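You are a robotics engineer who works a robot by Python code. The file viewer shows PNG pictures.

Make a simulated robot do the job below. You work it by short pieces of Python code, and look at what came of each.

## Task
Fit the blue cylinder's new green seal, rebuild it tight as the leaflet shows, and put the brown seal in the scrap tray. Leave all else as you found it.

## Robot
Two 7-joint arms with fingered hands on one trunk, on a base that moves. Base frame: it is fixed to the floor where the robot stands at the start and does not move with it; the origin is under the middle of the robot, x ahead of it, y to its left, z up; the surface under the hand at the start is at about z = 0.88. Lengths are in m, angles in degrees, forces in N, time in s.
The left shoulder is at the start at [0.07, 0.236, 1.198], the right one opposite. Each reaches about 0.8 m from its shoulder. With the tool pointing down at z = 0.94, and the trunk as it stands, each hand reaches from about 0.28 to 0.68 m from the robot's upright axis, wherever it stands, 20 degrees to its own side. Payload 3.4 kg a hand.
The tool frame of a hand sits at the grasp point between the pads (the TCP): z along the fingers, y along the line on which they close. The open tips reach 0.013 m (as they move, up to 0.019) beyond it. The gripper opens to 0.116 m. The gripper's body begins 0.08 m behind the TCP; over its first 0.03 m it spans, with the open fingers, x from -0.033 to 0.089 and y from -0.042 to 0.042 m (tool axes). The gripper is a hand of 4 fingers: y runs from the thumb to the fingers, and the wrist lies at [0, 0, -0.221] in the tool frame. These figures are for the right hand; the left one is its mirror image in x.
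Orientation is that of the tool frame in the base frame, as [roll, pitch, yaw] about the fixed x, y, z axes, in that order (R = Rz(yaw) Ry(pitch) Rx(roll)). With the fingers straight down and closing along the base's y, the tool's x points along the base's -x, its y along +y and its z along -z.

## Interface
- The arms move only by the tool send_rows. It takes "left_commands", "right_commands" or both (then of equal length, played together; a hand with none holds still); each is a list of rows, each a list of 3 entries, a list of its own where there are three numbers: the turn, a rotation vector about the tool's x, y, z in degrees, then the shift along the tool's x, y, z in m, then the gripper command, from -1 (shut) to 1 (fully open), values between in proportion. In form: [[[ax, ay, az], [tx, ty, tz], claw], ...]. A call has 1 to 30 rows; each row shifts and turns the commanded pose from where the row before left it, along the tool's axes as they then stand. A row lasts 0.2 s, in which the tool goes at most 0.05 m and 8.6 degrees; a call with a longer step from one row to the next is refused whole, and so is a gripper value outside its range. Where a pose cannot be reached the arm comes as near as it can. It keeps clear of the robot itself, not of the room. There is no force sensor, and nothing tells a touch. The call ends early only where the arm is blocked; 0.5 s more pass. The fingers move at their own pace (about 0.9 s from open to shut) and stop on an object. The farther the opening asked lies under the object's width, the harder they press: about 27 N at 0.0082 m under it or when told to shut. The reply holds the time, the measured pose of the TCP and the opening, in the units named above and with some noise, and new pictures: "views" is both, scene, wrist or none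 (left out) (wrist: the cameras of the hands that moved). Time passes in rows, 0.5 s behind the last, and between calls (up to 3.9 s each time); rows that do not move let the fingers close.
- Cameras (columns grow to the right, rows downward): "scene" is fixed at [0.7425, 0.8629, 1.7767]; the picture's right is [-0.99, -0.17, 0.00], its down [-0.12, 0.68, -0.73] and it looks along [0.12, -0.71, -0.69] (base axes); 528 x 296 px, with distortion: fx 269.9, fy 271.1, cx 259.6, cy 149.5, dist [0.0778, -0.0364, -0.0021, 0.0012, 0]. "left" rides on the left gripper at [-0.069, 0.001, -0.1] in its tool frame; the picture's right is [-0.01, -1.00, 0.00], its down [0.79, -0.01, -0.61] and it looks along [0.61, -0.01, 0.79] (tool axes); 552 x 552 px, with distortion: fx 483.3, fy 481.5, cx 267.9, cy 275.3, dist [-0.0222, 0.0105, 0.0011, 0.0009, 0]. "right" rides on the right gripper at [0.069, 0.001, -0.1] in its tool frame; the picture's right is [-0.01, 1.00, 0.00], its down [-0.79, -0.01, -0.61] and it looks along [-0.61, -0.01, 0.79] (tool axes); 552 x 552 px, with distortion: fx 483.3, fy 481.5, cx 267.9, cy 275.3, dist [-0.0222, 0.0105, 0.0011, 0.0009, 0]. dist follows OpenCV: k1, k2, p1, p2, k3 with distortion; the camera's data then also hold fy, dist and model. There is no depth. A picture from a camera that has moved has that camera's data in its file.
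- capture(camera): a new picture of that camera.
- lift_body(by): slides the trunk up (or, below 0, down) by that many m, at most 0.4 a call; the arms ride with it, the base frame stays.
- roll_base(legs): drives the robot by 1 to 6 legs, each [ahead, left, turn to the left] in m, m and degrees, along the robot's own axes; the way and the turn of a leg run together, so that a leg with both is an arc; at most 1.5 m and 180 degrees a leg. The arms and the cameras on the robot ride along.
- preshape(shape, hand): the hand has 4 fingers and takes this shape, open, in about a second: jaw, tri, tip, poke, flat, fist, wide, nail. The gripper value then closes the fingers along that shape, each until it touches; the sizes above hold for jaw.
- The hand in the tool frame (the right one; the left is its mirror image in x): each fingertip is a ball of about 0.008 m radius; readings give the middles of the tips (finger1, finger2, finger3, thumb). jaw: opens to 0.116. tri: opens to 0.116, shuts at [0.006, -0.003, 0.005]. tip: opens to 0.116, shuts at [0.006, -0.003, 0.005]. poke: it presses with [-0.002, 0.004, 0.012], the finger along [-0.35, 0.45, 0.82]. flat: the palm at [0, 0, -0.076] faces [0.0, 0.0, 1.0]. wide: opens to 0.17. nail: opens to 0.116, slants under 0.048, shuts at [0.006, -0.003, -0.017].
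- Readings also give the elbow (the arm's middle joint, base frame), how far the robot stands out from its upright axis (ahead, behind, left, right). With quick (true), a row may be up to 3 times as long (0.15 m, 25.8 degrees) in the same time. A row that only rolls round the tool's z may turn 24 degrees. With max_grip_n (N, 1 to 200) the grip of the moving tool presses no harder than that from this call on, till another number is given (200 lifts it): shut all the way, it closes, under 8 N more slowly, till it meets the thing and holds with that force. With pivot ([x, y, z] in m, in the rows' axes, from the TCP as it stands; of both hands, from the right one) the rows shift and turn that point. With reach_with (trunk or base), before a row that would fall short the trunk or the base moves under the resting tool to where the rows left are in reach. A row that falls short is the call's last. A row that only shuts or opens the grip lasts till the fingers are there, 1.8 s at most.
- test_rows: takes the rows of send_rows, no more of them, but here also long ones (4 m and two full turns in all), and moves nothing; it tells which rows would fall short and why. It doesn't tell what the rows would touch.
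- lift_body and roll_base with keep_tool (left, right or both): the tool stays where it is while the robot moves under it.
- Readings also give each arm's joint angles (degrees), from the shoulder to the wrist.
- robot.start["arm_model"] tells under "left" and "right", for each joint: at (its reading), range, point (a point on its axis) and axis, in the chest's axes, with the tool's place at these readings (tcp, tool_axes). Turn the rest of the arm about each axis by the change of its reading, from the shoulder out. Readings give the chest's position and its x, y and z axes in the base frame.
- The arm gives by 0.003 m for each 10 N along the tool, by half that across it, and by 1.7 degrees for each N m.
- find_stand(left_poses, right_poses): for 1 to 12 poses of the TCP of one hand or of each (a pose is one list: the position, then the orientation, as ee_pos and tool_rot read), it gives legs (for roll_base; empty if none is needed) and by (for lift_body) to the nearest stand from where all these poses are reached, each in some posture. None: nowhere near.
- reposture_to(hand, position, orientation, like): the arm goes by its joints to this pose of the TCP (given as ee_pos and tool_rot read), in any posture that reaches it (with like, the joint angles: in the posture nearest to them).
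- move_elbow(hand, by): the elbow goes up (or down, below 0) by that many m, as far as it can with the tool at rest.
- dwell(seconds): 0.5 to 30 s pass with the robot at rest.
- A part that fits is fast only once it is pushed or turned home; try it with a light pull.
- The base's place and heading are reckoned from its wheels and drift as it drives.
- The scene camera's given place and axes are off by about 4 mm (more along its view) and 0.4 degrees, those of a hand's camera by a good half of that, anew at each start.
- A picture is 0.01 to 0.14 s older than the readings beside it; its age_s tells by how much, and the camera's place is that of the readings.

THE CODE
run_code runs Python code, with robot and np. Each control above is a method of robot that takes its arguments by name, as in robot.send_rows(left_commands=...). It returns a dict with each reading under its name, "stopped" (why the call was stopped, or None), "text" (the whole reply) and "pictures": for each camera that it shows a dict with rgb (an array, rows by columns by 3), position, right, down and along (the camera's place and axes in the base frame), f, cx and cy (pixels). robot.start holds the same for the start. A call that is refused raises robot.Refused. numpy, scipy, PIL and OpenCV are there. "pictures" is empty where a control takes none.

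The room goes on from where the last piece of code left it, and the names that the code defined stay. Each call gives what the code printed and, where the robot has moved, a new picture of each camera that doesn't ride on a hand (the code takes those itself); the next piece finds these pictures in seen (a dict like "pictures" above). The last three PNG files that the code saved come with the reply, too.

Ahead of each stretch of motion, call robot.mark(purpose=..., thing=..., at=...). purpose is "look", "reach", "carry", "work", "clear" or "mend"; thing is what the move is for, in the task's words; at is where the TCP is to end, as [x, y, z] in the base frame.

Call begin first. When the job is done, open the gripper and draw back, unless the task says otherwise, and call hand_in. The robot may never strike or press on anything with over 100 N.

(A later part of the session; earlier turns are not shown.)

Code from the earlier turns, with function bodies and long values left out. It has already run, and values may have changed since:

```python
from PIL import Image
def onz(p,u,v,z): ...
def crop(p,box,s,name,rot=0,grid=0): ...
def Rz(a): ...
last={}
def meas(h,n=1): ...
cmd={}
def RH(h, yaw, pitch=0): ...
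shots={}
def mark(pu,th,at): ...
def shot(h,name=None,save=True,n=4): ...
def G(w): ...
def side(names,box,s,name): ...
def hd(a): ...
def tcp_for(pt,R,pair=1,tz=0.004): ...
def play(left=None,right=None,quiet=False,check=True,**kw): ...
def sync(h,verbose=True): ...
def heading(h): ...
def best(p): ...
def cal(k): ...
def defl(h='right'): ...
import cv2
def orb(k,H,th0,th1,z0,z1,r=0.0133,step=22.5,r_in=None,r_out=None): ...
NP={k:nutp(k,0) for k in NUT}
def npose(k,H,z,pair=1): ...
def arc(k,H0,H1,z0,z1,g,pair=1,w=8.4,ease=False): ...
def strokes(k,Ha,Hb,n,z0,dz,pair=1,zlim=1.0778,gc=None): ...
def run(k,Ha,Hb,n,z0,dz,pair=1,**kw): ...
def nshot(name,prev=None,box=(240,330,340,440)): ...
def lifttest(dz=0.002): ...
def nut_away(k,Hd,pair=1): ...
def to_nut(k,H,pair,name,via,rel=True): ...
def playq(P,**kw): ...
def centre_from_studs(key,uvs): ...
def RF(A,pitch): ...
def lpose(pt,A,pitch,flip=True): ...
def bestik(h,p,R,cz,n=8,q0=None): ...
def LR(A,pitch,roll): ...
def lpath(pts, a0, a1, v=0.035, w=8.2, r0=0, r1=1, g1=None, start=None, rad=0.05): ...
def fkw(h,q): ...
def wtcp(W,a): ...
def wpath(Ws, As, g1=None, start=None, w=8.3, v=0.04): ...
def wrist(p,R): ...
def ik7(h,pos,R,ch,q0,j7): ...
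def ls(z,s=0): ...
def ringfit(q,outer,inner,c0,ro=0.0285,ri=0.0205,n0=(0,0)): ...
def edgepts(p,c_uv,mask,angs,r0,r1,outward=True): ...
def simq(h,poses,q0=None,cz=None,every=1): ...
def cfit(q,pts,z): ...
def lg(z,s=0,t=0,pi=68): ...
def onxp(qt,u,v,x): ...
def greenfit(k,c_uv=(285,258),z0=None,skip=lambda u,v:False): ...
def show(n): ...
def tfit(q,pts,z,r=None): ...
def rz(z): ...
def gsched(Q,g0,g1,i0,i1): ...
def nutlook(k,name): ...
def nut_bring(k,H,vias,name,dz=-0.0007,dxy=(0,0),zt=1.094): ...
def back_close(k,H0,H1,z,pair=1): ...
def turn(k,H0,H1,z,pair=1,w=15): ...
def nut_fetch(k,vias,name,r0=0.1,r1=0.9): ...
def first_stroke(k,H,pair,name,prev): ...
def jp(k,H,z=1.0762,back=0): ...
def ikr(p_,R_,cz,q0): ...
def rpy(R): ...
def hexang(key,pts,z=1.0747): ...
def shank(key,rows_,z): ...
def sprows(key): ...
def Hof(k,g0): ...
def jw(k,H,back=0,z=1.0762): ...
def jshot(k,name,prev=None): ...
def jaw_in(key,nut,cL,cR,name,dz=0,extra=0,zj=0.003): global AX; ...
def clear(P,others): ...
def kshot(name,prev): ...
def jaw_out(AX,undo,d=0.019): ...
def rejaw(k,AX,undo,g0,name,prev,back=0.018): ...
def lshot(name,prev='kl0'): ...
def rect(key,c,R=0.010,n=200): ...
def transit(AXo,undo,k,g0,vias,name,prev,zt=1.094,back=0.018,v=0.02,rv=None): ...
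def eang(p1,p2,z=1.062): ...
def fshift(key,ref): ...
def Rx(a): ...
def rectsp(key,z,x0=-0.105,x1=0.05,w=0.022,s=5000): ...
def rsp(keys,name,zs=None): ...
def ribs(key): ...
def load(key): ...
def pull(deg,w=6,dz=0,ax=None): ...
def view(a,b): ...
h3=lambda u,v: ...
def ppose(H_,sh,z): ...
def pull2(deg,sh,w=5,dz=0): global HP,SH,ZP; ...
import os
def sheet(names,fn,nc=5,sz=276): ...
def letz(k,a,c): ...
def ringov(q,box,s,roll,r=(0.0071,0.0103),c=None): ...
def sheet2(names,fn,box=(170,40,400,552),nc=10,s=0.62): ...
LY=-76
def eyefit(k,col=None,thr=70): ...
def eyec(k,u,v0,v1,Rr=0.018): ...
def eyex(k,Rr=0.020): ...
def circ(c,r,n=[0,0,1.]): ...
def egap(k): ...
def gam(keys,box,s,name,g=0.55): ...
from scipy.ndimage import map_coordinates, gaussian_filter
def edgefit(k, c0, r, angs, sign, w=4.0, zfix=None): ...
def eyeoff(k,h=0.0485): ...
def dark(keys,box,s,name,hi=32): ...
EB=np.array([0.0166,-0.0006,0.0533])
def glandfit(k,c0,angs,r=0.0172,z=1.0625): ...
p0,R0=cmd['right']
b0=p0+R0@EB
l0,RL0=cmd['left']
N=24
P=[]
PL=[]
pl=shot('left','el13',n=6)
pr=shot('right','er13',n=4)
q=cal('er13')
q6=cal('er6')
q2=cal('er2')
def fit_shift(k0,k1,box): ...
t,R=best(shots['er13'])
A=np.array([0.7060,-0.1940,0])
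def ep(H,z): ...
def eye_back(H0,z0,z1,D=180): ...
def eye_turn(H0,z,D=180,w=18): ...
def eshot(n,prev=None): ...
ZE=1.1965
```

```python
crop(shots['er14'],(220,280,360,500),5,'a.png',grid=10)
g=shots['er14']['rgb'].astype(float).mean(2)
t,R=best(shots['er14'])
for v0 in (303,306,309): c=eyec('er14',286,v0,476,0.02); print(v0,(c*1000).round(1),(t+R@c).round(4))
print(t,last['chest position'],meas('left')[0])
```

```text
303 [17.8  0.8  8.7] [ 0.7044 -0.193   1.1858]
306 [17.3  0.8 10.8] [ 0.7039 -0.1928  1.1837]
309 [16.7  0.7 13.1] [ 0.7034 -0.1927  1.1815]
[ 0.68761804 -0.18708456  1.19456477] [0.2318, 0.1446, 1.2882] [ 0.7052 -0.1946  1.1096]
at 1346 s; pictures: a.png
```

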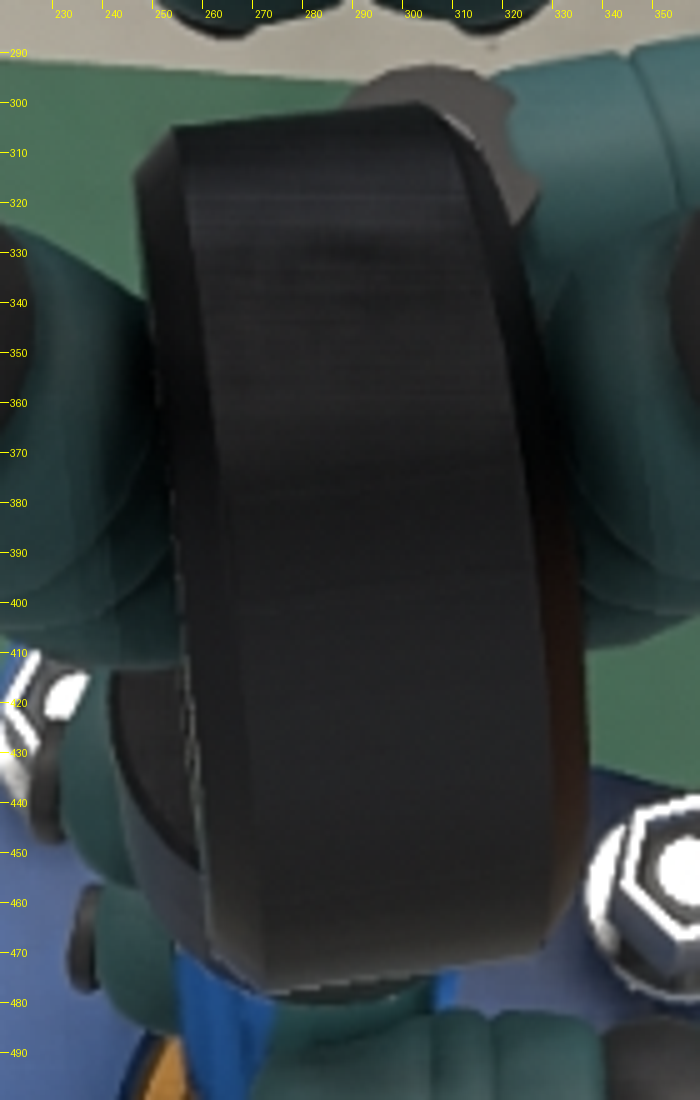

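```python
A=np.array([0.7052,-0.1940,0]); ZE=1.2015; HE=-191
sync('left',False); l0,RL0=cmd['left']
P=eye_back(HE,1.197,ZE)[:-1]; P[-1]=(*P[-1][:2],G(0.028))
PL=[(l0+min(1,i/5)*0.003*hd(LY),RL0,-1.0) for i in range(len(P))]
play(right=P,left=PL,check=False,quiet=True,quick=True,max_grip_n=200); sync('right'); eshot(15)
def eyew(k):
    g=gaussian_filter(shots[k]['rgb'].astype(float).mean(2),0.7); c=g[:,278:298].mean(1); d=np.gradient(c)
    v0=295+np.argmin(d[295:360]); v1=465+np.argmax(d[465:520])
    e=[]
    for v in (v0+22,v1-22):
        d_=np.gradient(g[v-2:v+3].mean(0)); e.append((235+np.argmin(d_[235:275]),305+np.argmax(d_[305:350])))
    u=np.mean(e); c=eyec(k,u,v0,v1,0.02); t,R=best(shots[k]); print(k,v0,v1,np.array(e).tolist(),'tool',(c*1000).round(1),'world',(t+R@c).round(4)); return t+R@c
eyew('er15')
```

```text
sync right drift [ 0.2 -0.1  0.4] [ 0.  0. -0.] meas-aim [ 2.  -0.5  0.2]
gap [169.1, 150.0, 19.1]
  tool-frame err mm [-2.1 -0.1 -0.2] deg [-0.1  0.2  0.1] tips y [21.9, 22.2, -22.4, -22.2] z [4.1, 5.4, 4.9, 5.2]
  tool-frame err mm [-1.9 -0.8 -0.1] deg [-0.1 -0.2 -0. ] tips y [12.6, 13.1, -14.3, -13.9] z [4.2, 3.3, 4.4, 3.9]
er15 318 481 [[259, 326], [261, 332]] tool [16.9 -1.4 17.1] world [ 0.7076 -0.1959  1.1849]
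at 1350 s; pictures: scene, a.png
```

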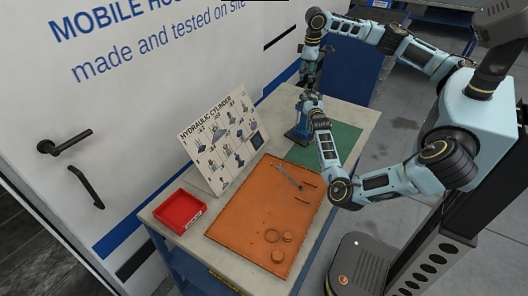

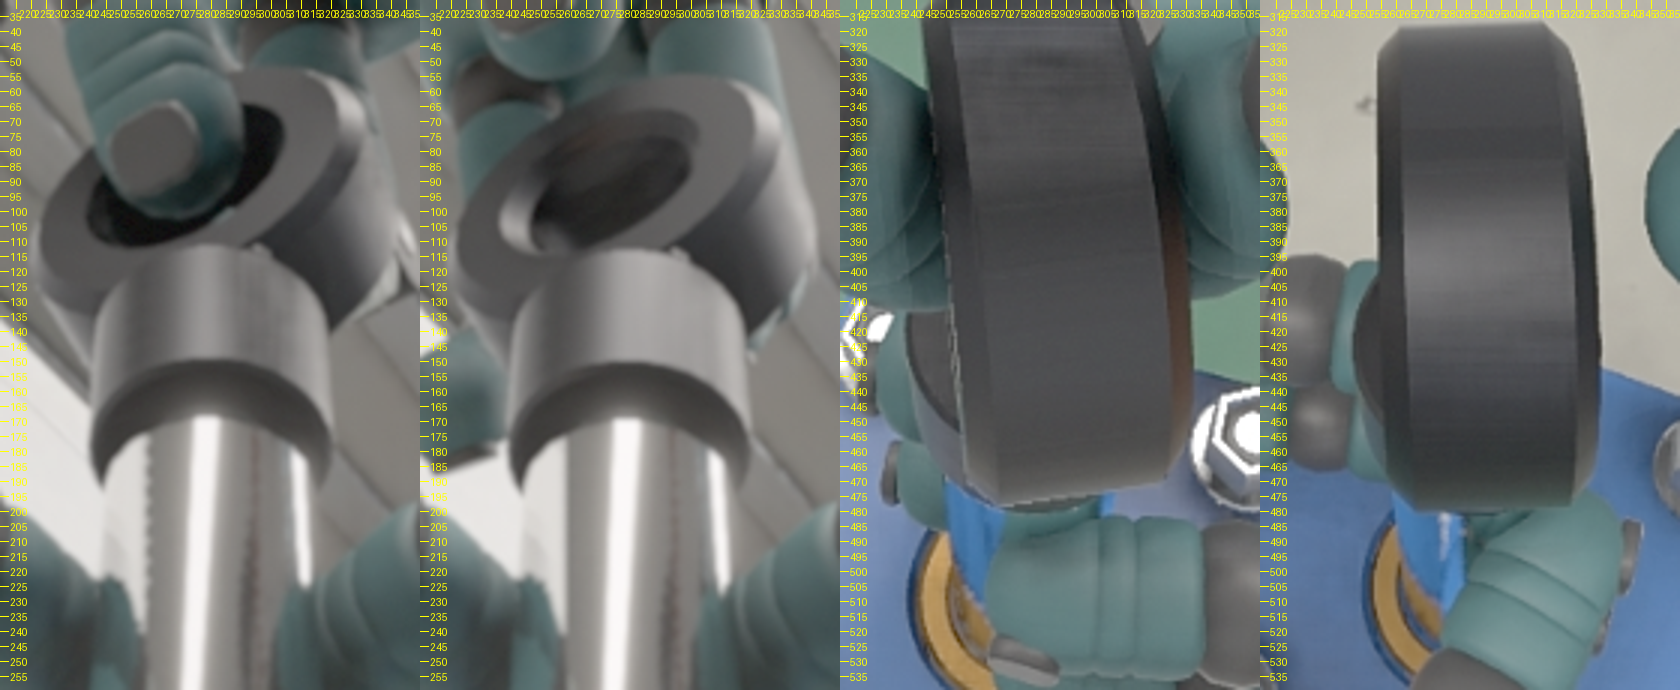

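```python
A=np.array([0.7058,-0.1952,0]); HE=-11
def pq_(P,n=12): play(right=P,check=False,quiet=True,quick=True,max_grip_n=n)
pq_([(*ep(HE,ZE),G(0.022)),(*ep(HE,ZE),-1.0)]+eye_turn(HE,ZE)); sync('right',False)
def gapnow(n):
    pl=shot('left','el%d'%n,n=4,save=False); pl['aim']=cmd['left']; g=float(egap('el%d'%n)[2]); print(n,'gap',g,egap('el%d'%n)[0]); return g
gapnow(16)
for n in (17,18):
    pq_(eye_back(HE-180,ZE-0.0006,ZE-0.0006)+eye_turn(HE,ZE-0.0006)); ZE-=0.000625; sync('right',False)
    if gapnow(n)<13: break
eshot(n,15); eyew('er%d'%n)
```

```text
16 gap 18.0 168.7
17 gap 16.6 167.8
18 gap 15.4 167.1
gap [167.2, 151.7, 15.5]
  tool-frame err mm [-0.5 -1.4  0.3] deg [ 0.1 -0.1 -0. ] tips y [14.3, 6.0, -4.1, -14.0] z [3.7, 3.6, 3.8, 4.1]
  tool-frame err mm [-1.5 -0.5  0.5] deg [-0.2 -0.   0.2] tips y [12.9, 13.2, -13.4, -13.9] z [3.5, 2.3, 2.5, 3.9]
er18 295 499 [[256, 314], [237, 346]] tool [25.8  0.5 -6.3] world [ 0.7115 -0.1965  1.2053]
at 1368 s; pictures: scene, a.png
```

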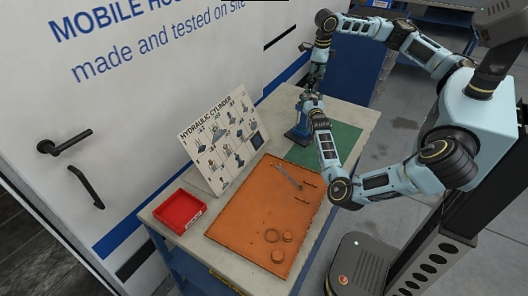

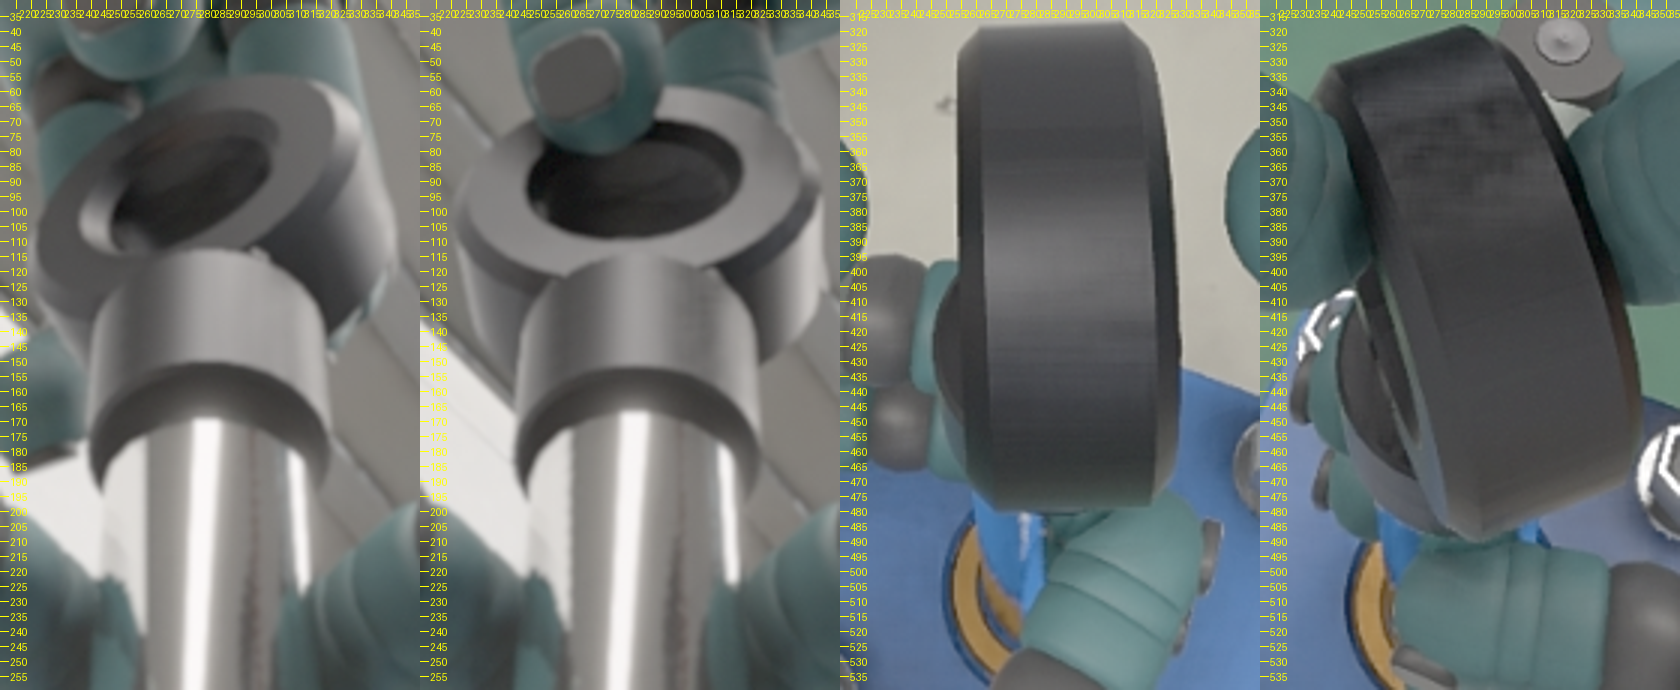

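```python
gam(['el14','el16','el17','el18','l7'],(215,30,355,200),3,'a.png')
gam(['r25','r26','r28','r29','er18'],(220,300,360,520),3,'b.png',g=0.6)
```

```text
at 1368 s; pictures: none, as the robot has not moved
```

View /workdir/runs/start0/a.png

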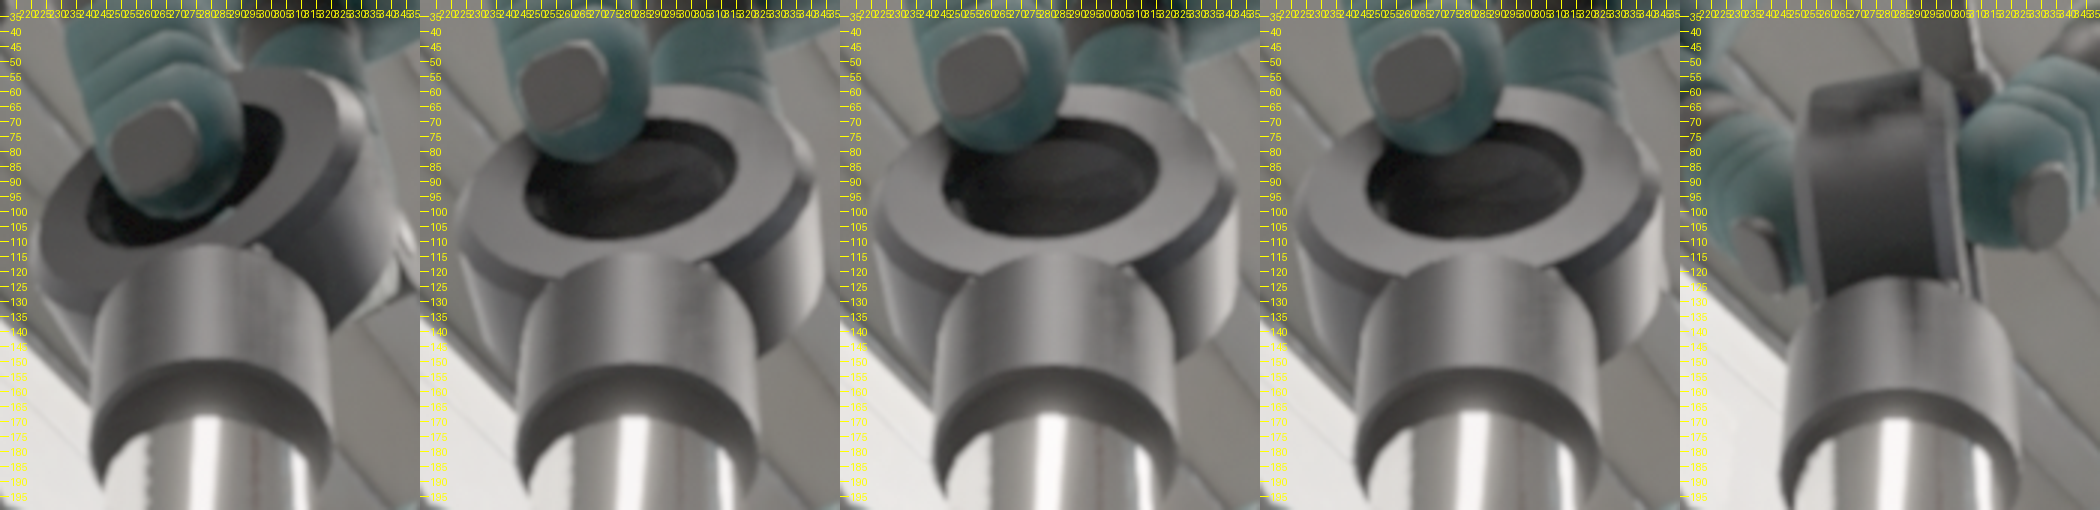

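View /workdir/runs/start0/b.png

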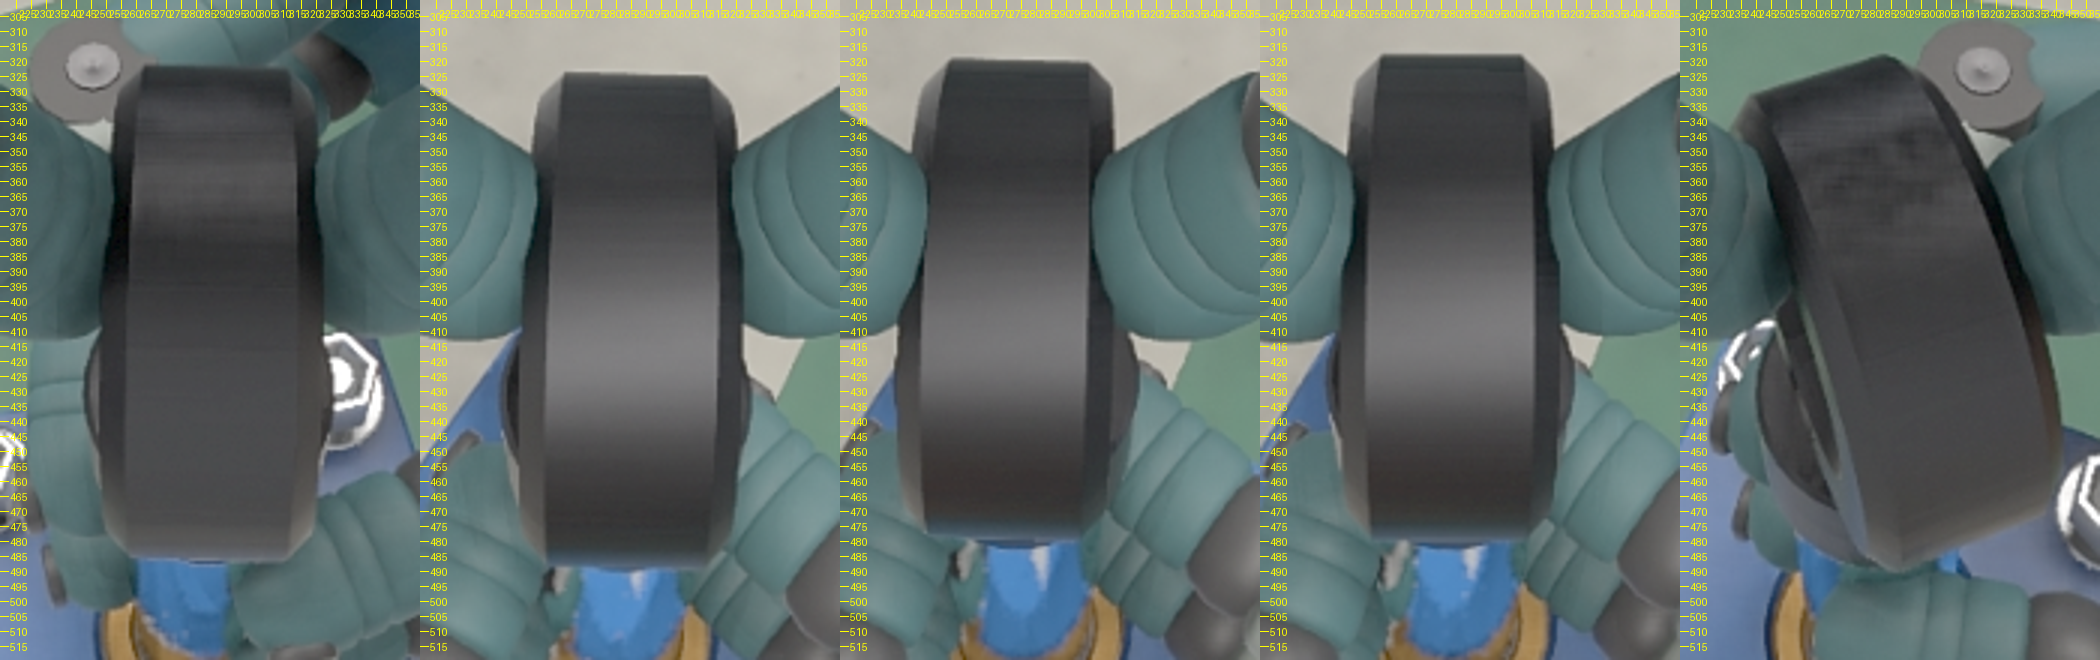

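```python
def eye_back2(H0,H1,z):
    p0,R0=cmd['right']; D=H1-H0; P=[(p0,R0,G(0.038))]
    n=int(np.ceil((D-20)/24)); hs_=[H0+14]+list(np.linspace(H0+14,H1-5,n+1)[1:])
    for i,h_ in enumerate(hs_): P.append((*ep(h_,z),G(0.046 if i<len(hs_)-1 else 0.036)))
    return P+[(*ep(H1,z),G(0.023)),(*ep(H1,z),G(0.019)),(*ep(H1,z),-1.0)]
ZE-=0.000625; print(ZE)
pq_(eye_back2(-191,8,ZE)+eye_turn(8,ZE),20); ZE-=0.000625; HE=8; sync('right',False); g_=gapnow(19)
pq_(eye_back2(-172,8,ZE)+eye_turn(8,ZE),20); ZE-=0.000625; sync('right',False)
eshot(20,18)
```

```text
1.1996249999999997
19 gap 14.4 167.6
gap [166.3, 153.5, 12.8]
  tool-frame err mm [0.3 0.2 2.1] deg [-0.1 -0.2 -0.2] tips y [14.0, 4.5, -4.9, -13.5] z [4.5, 4.3, 2.6, 4.7]
  tool-frame err mm [-1.4 -0.   1.2] deg [-0.1 -0.2  0.1] tips y [12.9, 13.2, -13.3, -13.3] z [3.5, 2.3, 3.5, 3.2]
at 1384 s; pictures: scene, a.png
```

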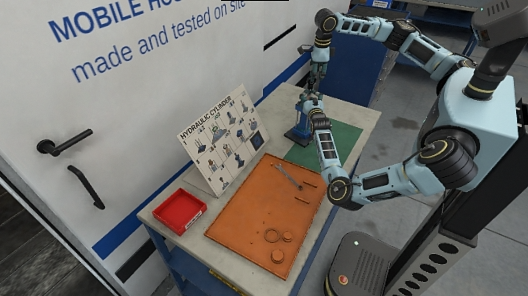

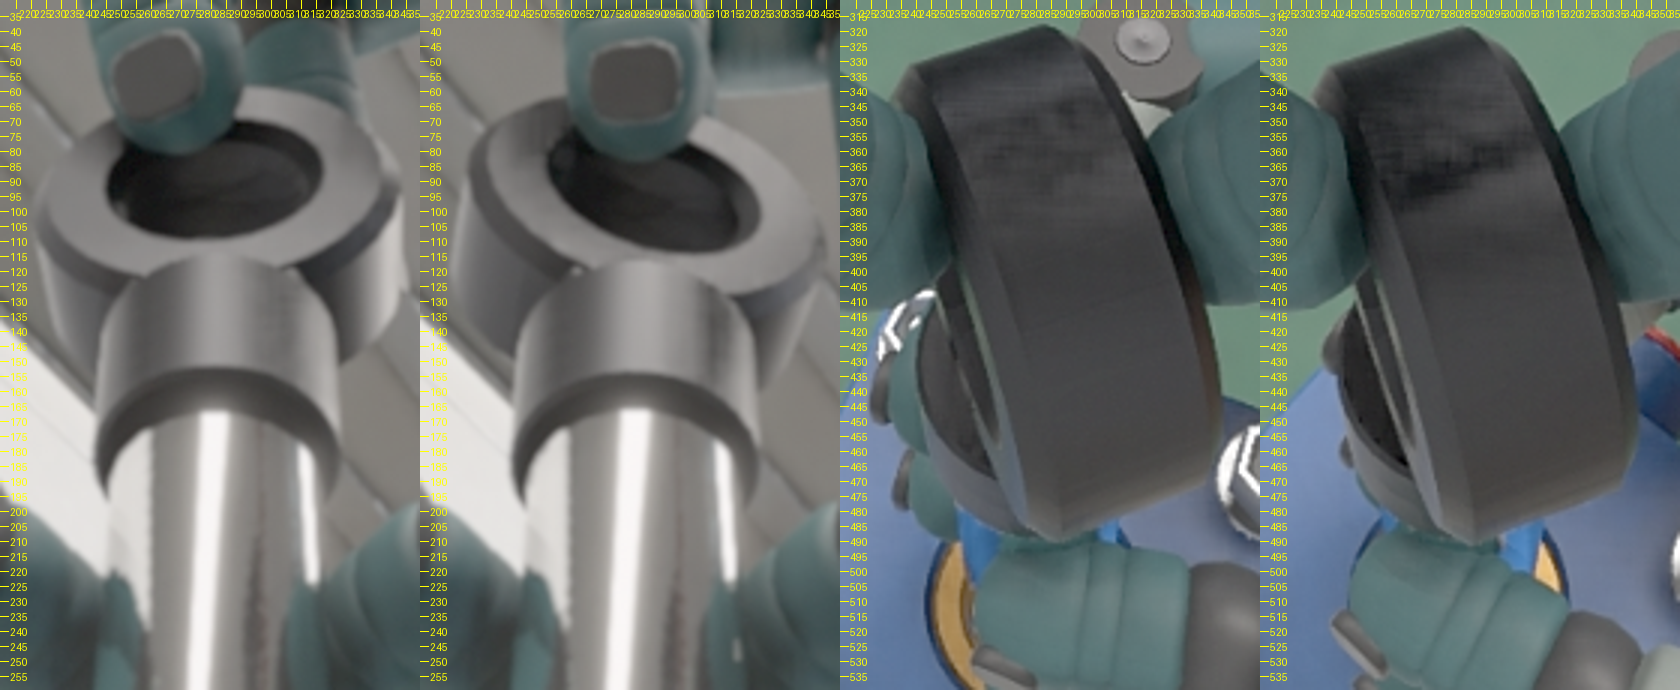

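```python
HE=27; ZE=1.1988
pq_(eye_back2(-172,HE,ZE),200); sync('right',False)
pr=shot('right','er21a',n=3,save=False); pr['aim']=cmd['right']; pl=shot('left','el21a',n=3,save=False); defl()
play(right=eye_turn(HE,ZE,D=180,w=8.3),max_grip_n=200,quiet=True); sync('right',False); eshot(21,20)
gam(['er21a','er21'],(220,300,360,520),3,'b.png',g=0.6)
```

```text
tool-frame err mm [0.1 0.1 0. ] deg [-0.2  0.1  0.1] tips y [11.9, 4.8, -4.9, -12.8] z [2.5, -0.1, 0.8, 3.4]
gap [156.1, 144.7, 11.4]
  tool-frame err mm [-0.2 -0.3  0.6] deg [0.3 0.1 0. ] tips y [11.9, 4.8, -4.9, -12.8] z [2.5, -0.1, 0.8, 3.4]
  tool-frame err mm [-1.1  1.4  4.8] deg [-0.2 -0.1  0.1] tips y [11.1, 11.3, -11.3, -11.6] z [3.5, 3.0, 3.1, 3.6]
at 1394 s; pictures: scene, a.png, b.png
```

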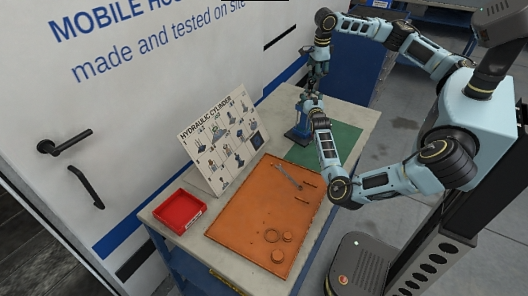

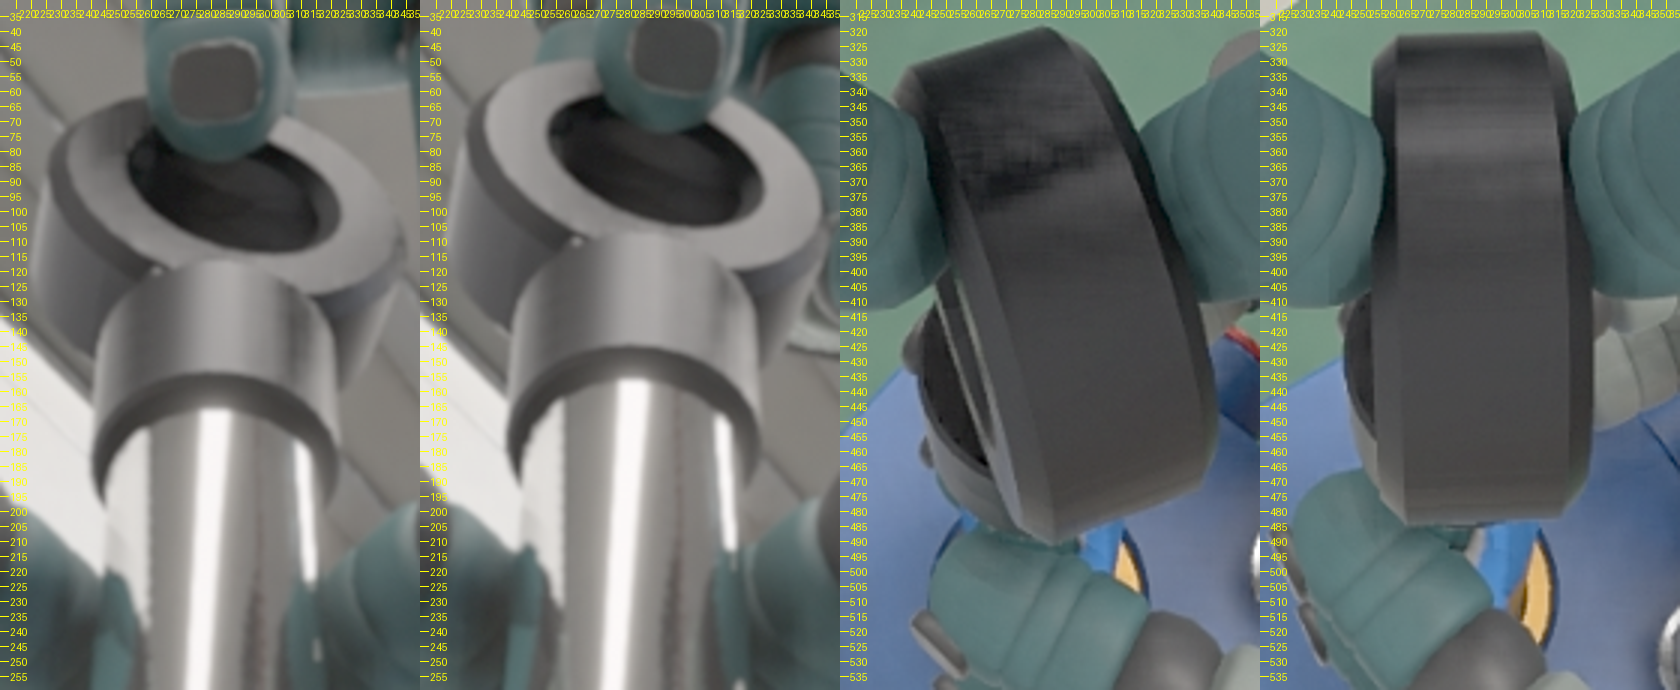

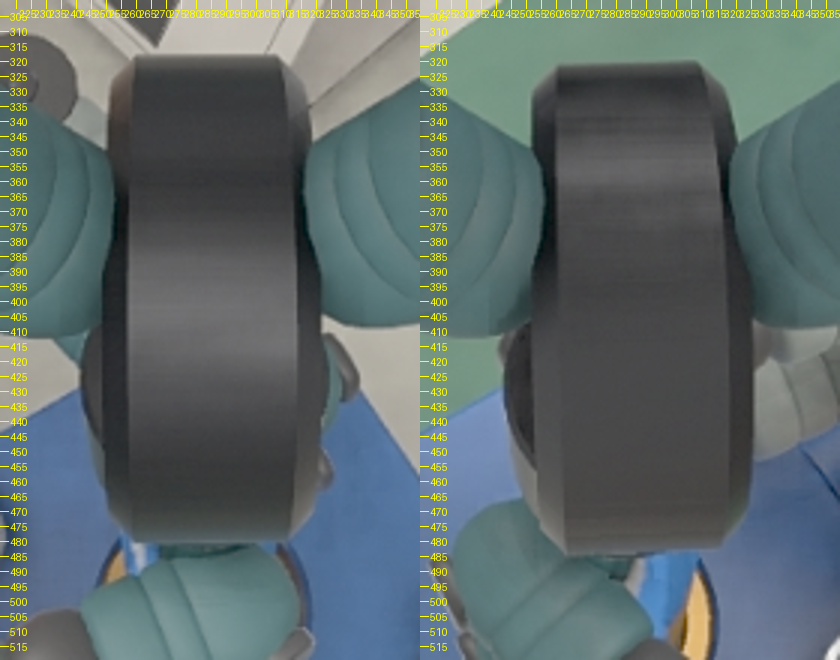

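```python
l0,RL0=cmd['left']; ZE-=0.000625
P=eye_turn(-153,ZE,D=45,w=8.3); PL=[(l0+min(1,(i+1)/4)*RL0@np.array([0,0.0008,0.004]),RL0,-1.0) for i in range(len(P))]
play(right=P,left=PL,max_grip_n=200,quiet=True); eshot(22,21); print(last['right_joint angles'])
```

```text
gap [126.9, 114.9, 12.0]
  tool-frame err mm [-1.3  0.2  1.1] deg [ 0.4 -0.4 -0.2] tips y [10.1, 4.8, -4.9, -15.4] z [2.8, -0.1, 0.8, 3.3]
  tool-frame err mm [-0.4 -0.2  9.3] deg [-0.1 -0.  -0. ] tips y [5.4, 4.4, -6.8, -6.8] z [1.3, -0.4, 1.4, 0.2]
[104.0, 28.0, -87.3, 72.3, 99.3, -102.3, 132.4]
at 1396 s; pictures: scene, a.png
```

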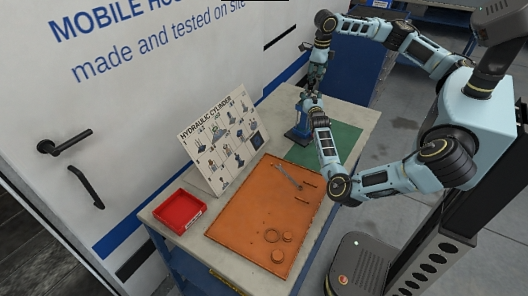

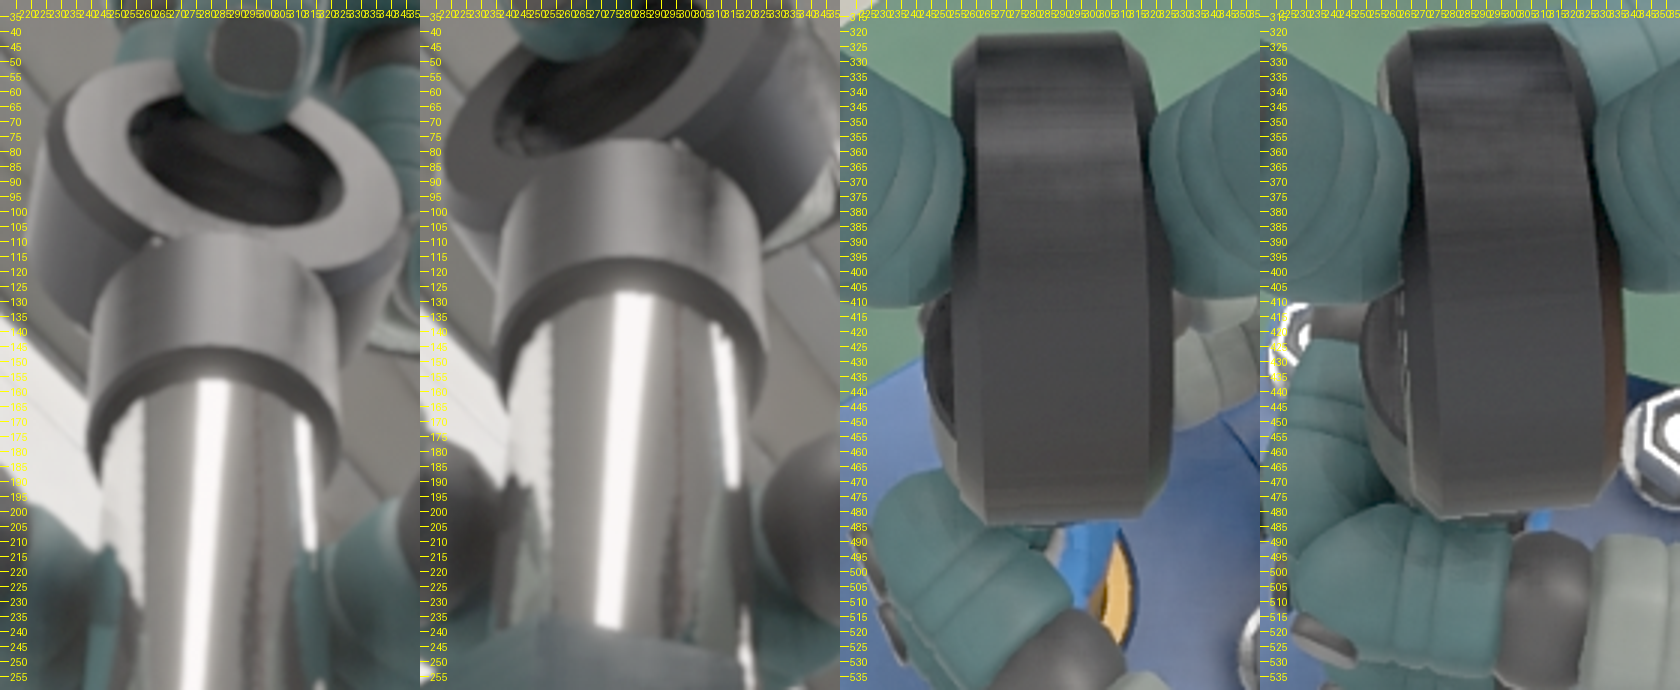

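```python
pl=shot('left','el22f',n=4); pr=shot('right','er22f',n=4); pl['aim']=cmd['left']; pr['aim']=cmd['right']
ps=shot('scene','es2',n=12,save=False); side(['ms1','es1','es2'],(275,85,335,155),8,'a.png')
print(meas('left')[0],cmd['left'][0],last['left_grip_width'],last['left_fingertips'])
```

```text
[ 0.7088 -0.2095  1.1095] [ 0.70635515 -0.20050395  1.10992492] 0.0116 [[-0.0195, 0.0054, 0.0013], [0.019, 0.0044, -0.0004], [0.0186, -0.0068, 0.0014], [-0.0185, -0.0068, 0.0002]]
at 1396 s; pictures: el22f.png, er22f.png, a.png
```

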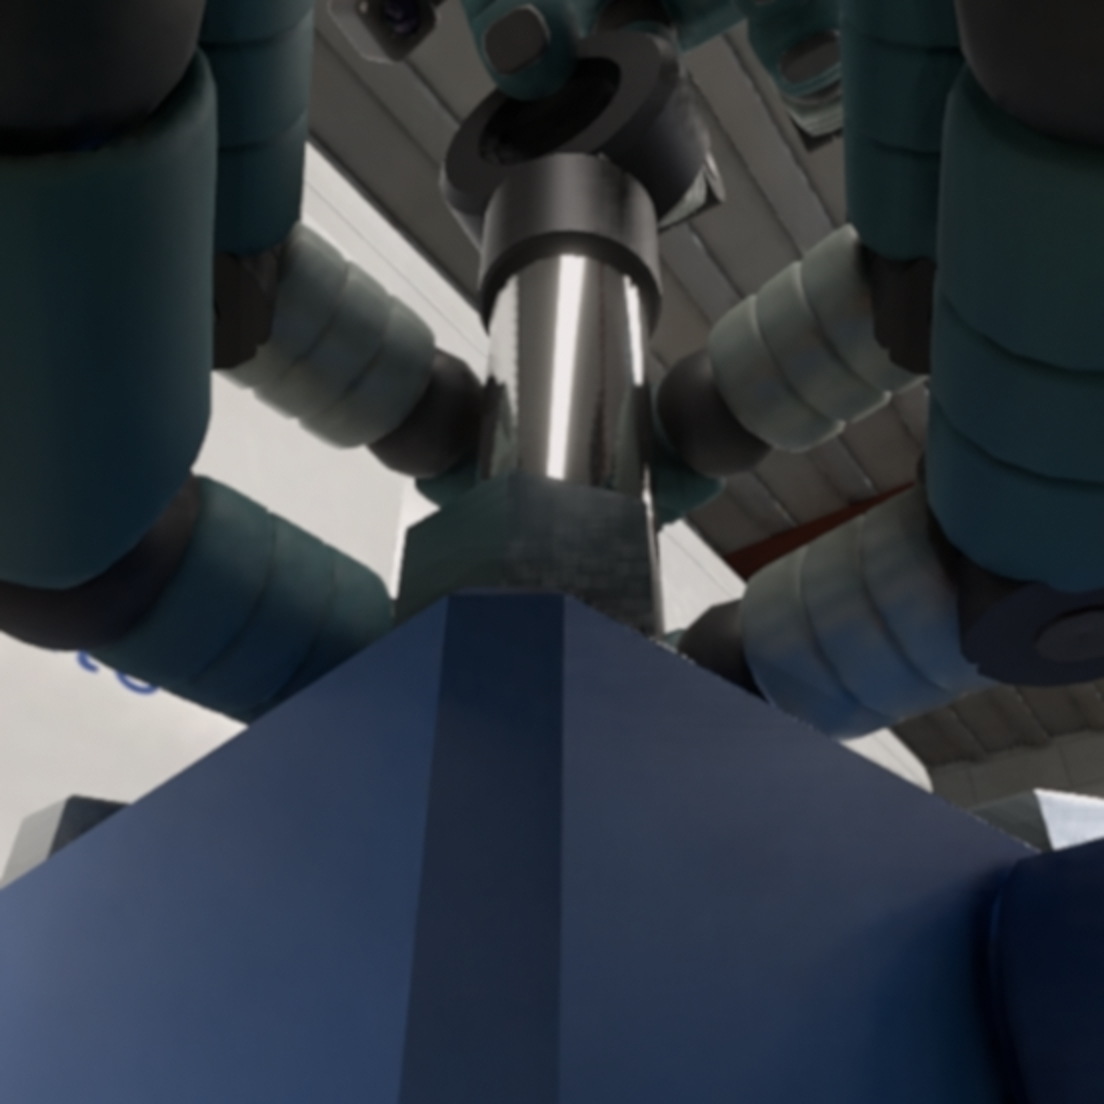

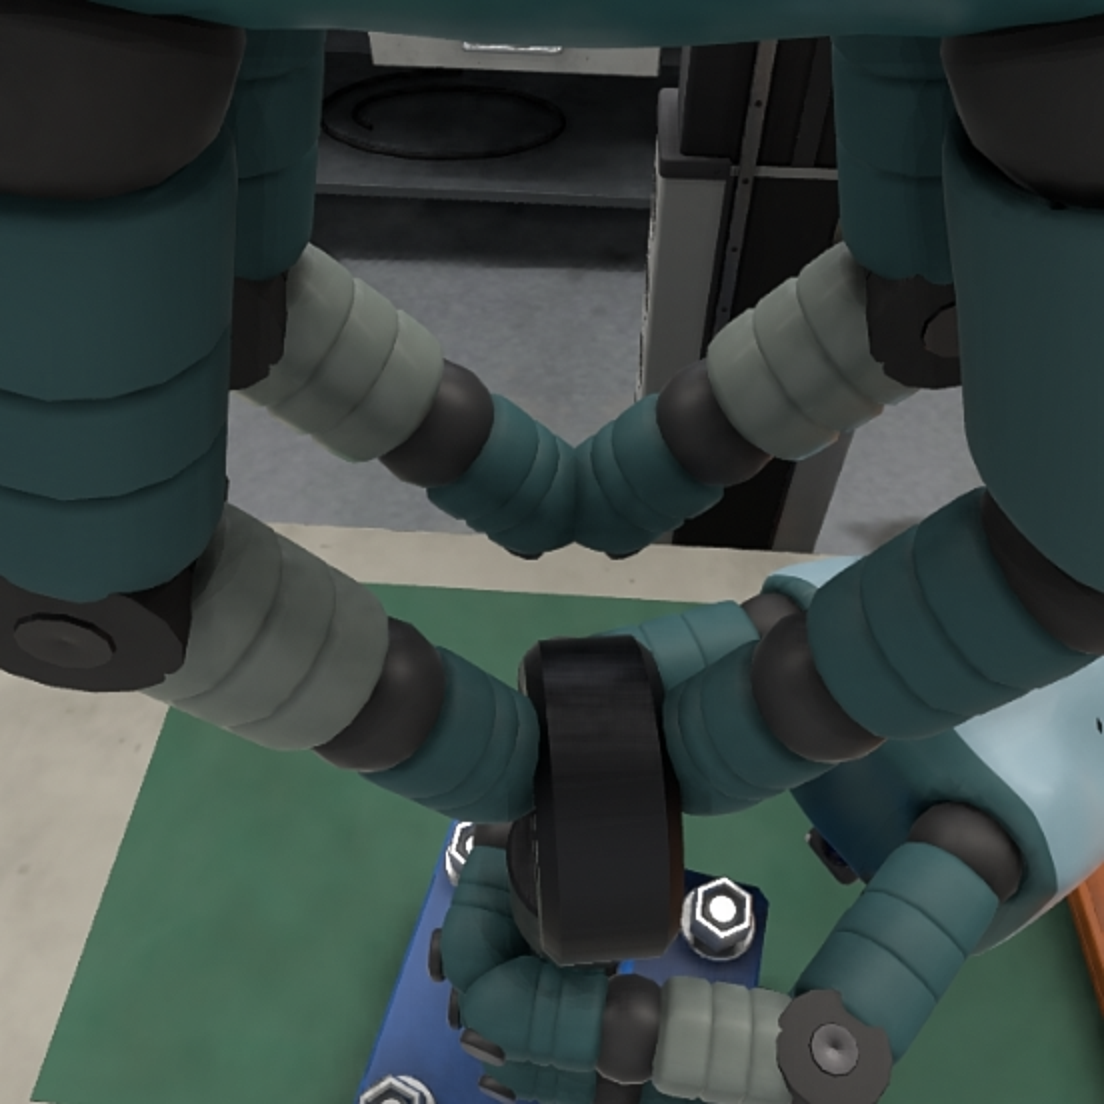

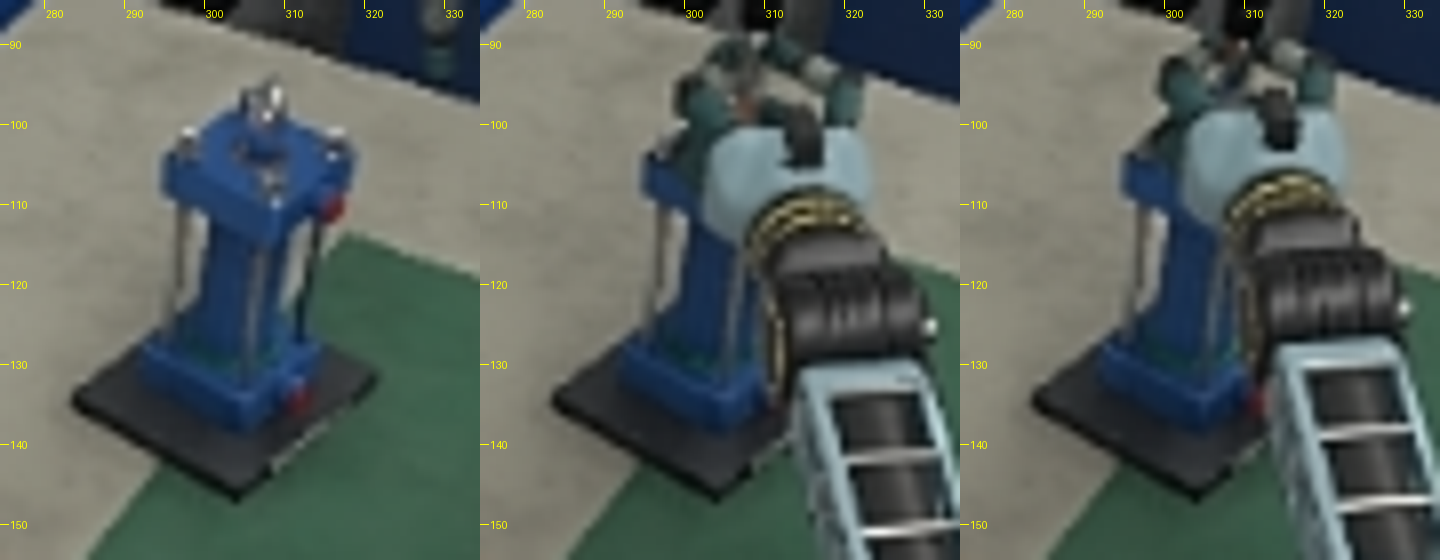

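```python
l0,RL0=cmd['left']; lt=np.array([0.7040,-0.1908,1.1100])
mark('mend','hold on the piston rod',lt)
play(left=[(l0,RL0,G(0.012)),(l0,RL0,G(0.026)),(0.5*(l0+lt),RL0,G(0.03)),(lt,RL0,G(0.03))],max_grip_n=200); sync('left'); defl(); defl('left')
pl=shot('left','el23',n=5); pl['aim']=cmd['left']; print(egap('el23'))
pr=shot('right','er23',n=3); pr['aim']=cmd['right']
```

```text
left pos [ 0.7039 -0.1911  1.1079] err mm [-0.1 -0.3 -2.1] deg [ 0.1  0.  -0.1] w 0.0292 q [37.2, 12.8, -56.2, 88.7, -140.7, 9.8, 88.1] t 1398.0
sync left drift [ 0.2 -0.3  0.1] [-0.01 -0.   -0.01] meas-aim [-0.3  0.  -2.2]
  tool-frame err mm [-0.  -0.2  1.8] deg [ 0.2 -0.5  0. ] tips y [11.1, 4.8, -4.9, -13.8] z [3.4, -0.1, 0.8, 3.5]
  tool-frame err mm [-2.2  0.3 -0.1] deg [-0.1 -0.1  0. ] tips y [22.7, 23.2, -23.6, -22.4] z [5.5, 3.9, 5.2, 5.3]
(np.float64(190.1), np.float64(179.2), np.float64(11.0))
at 1398 s; pictures: scene, el23.png, er23.png
```

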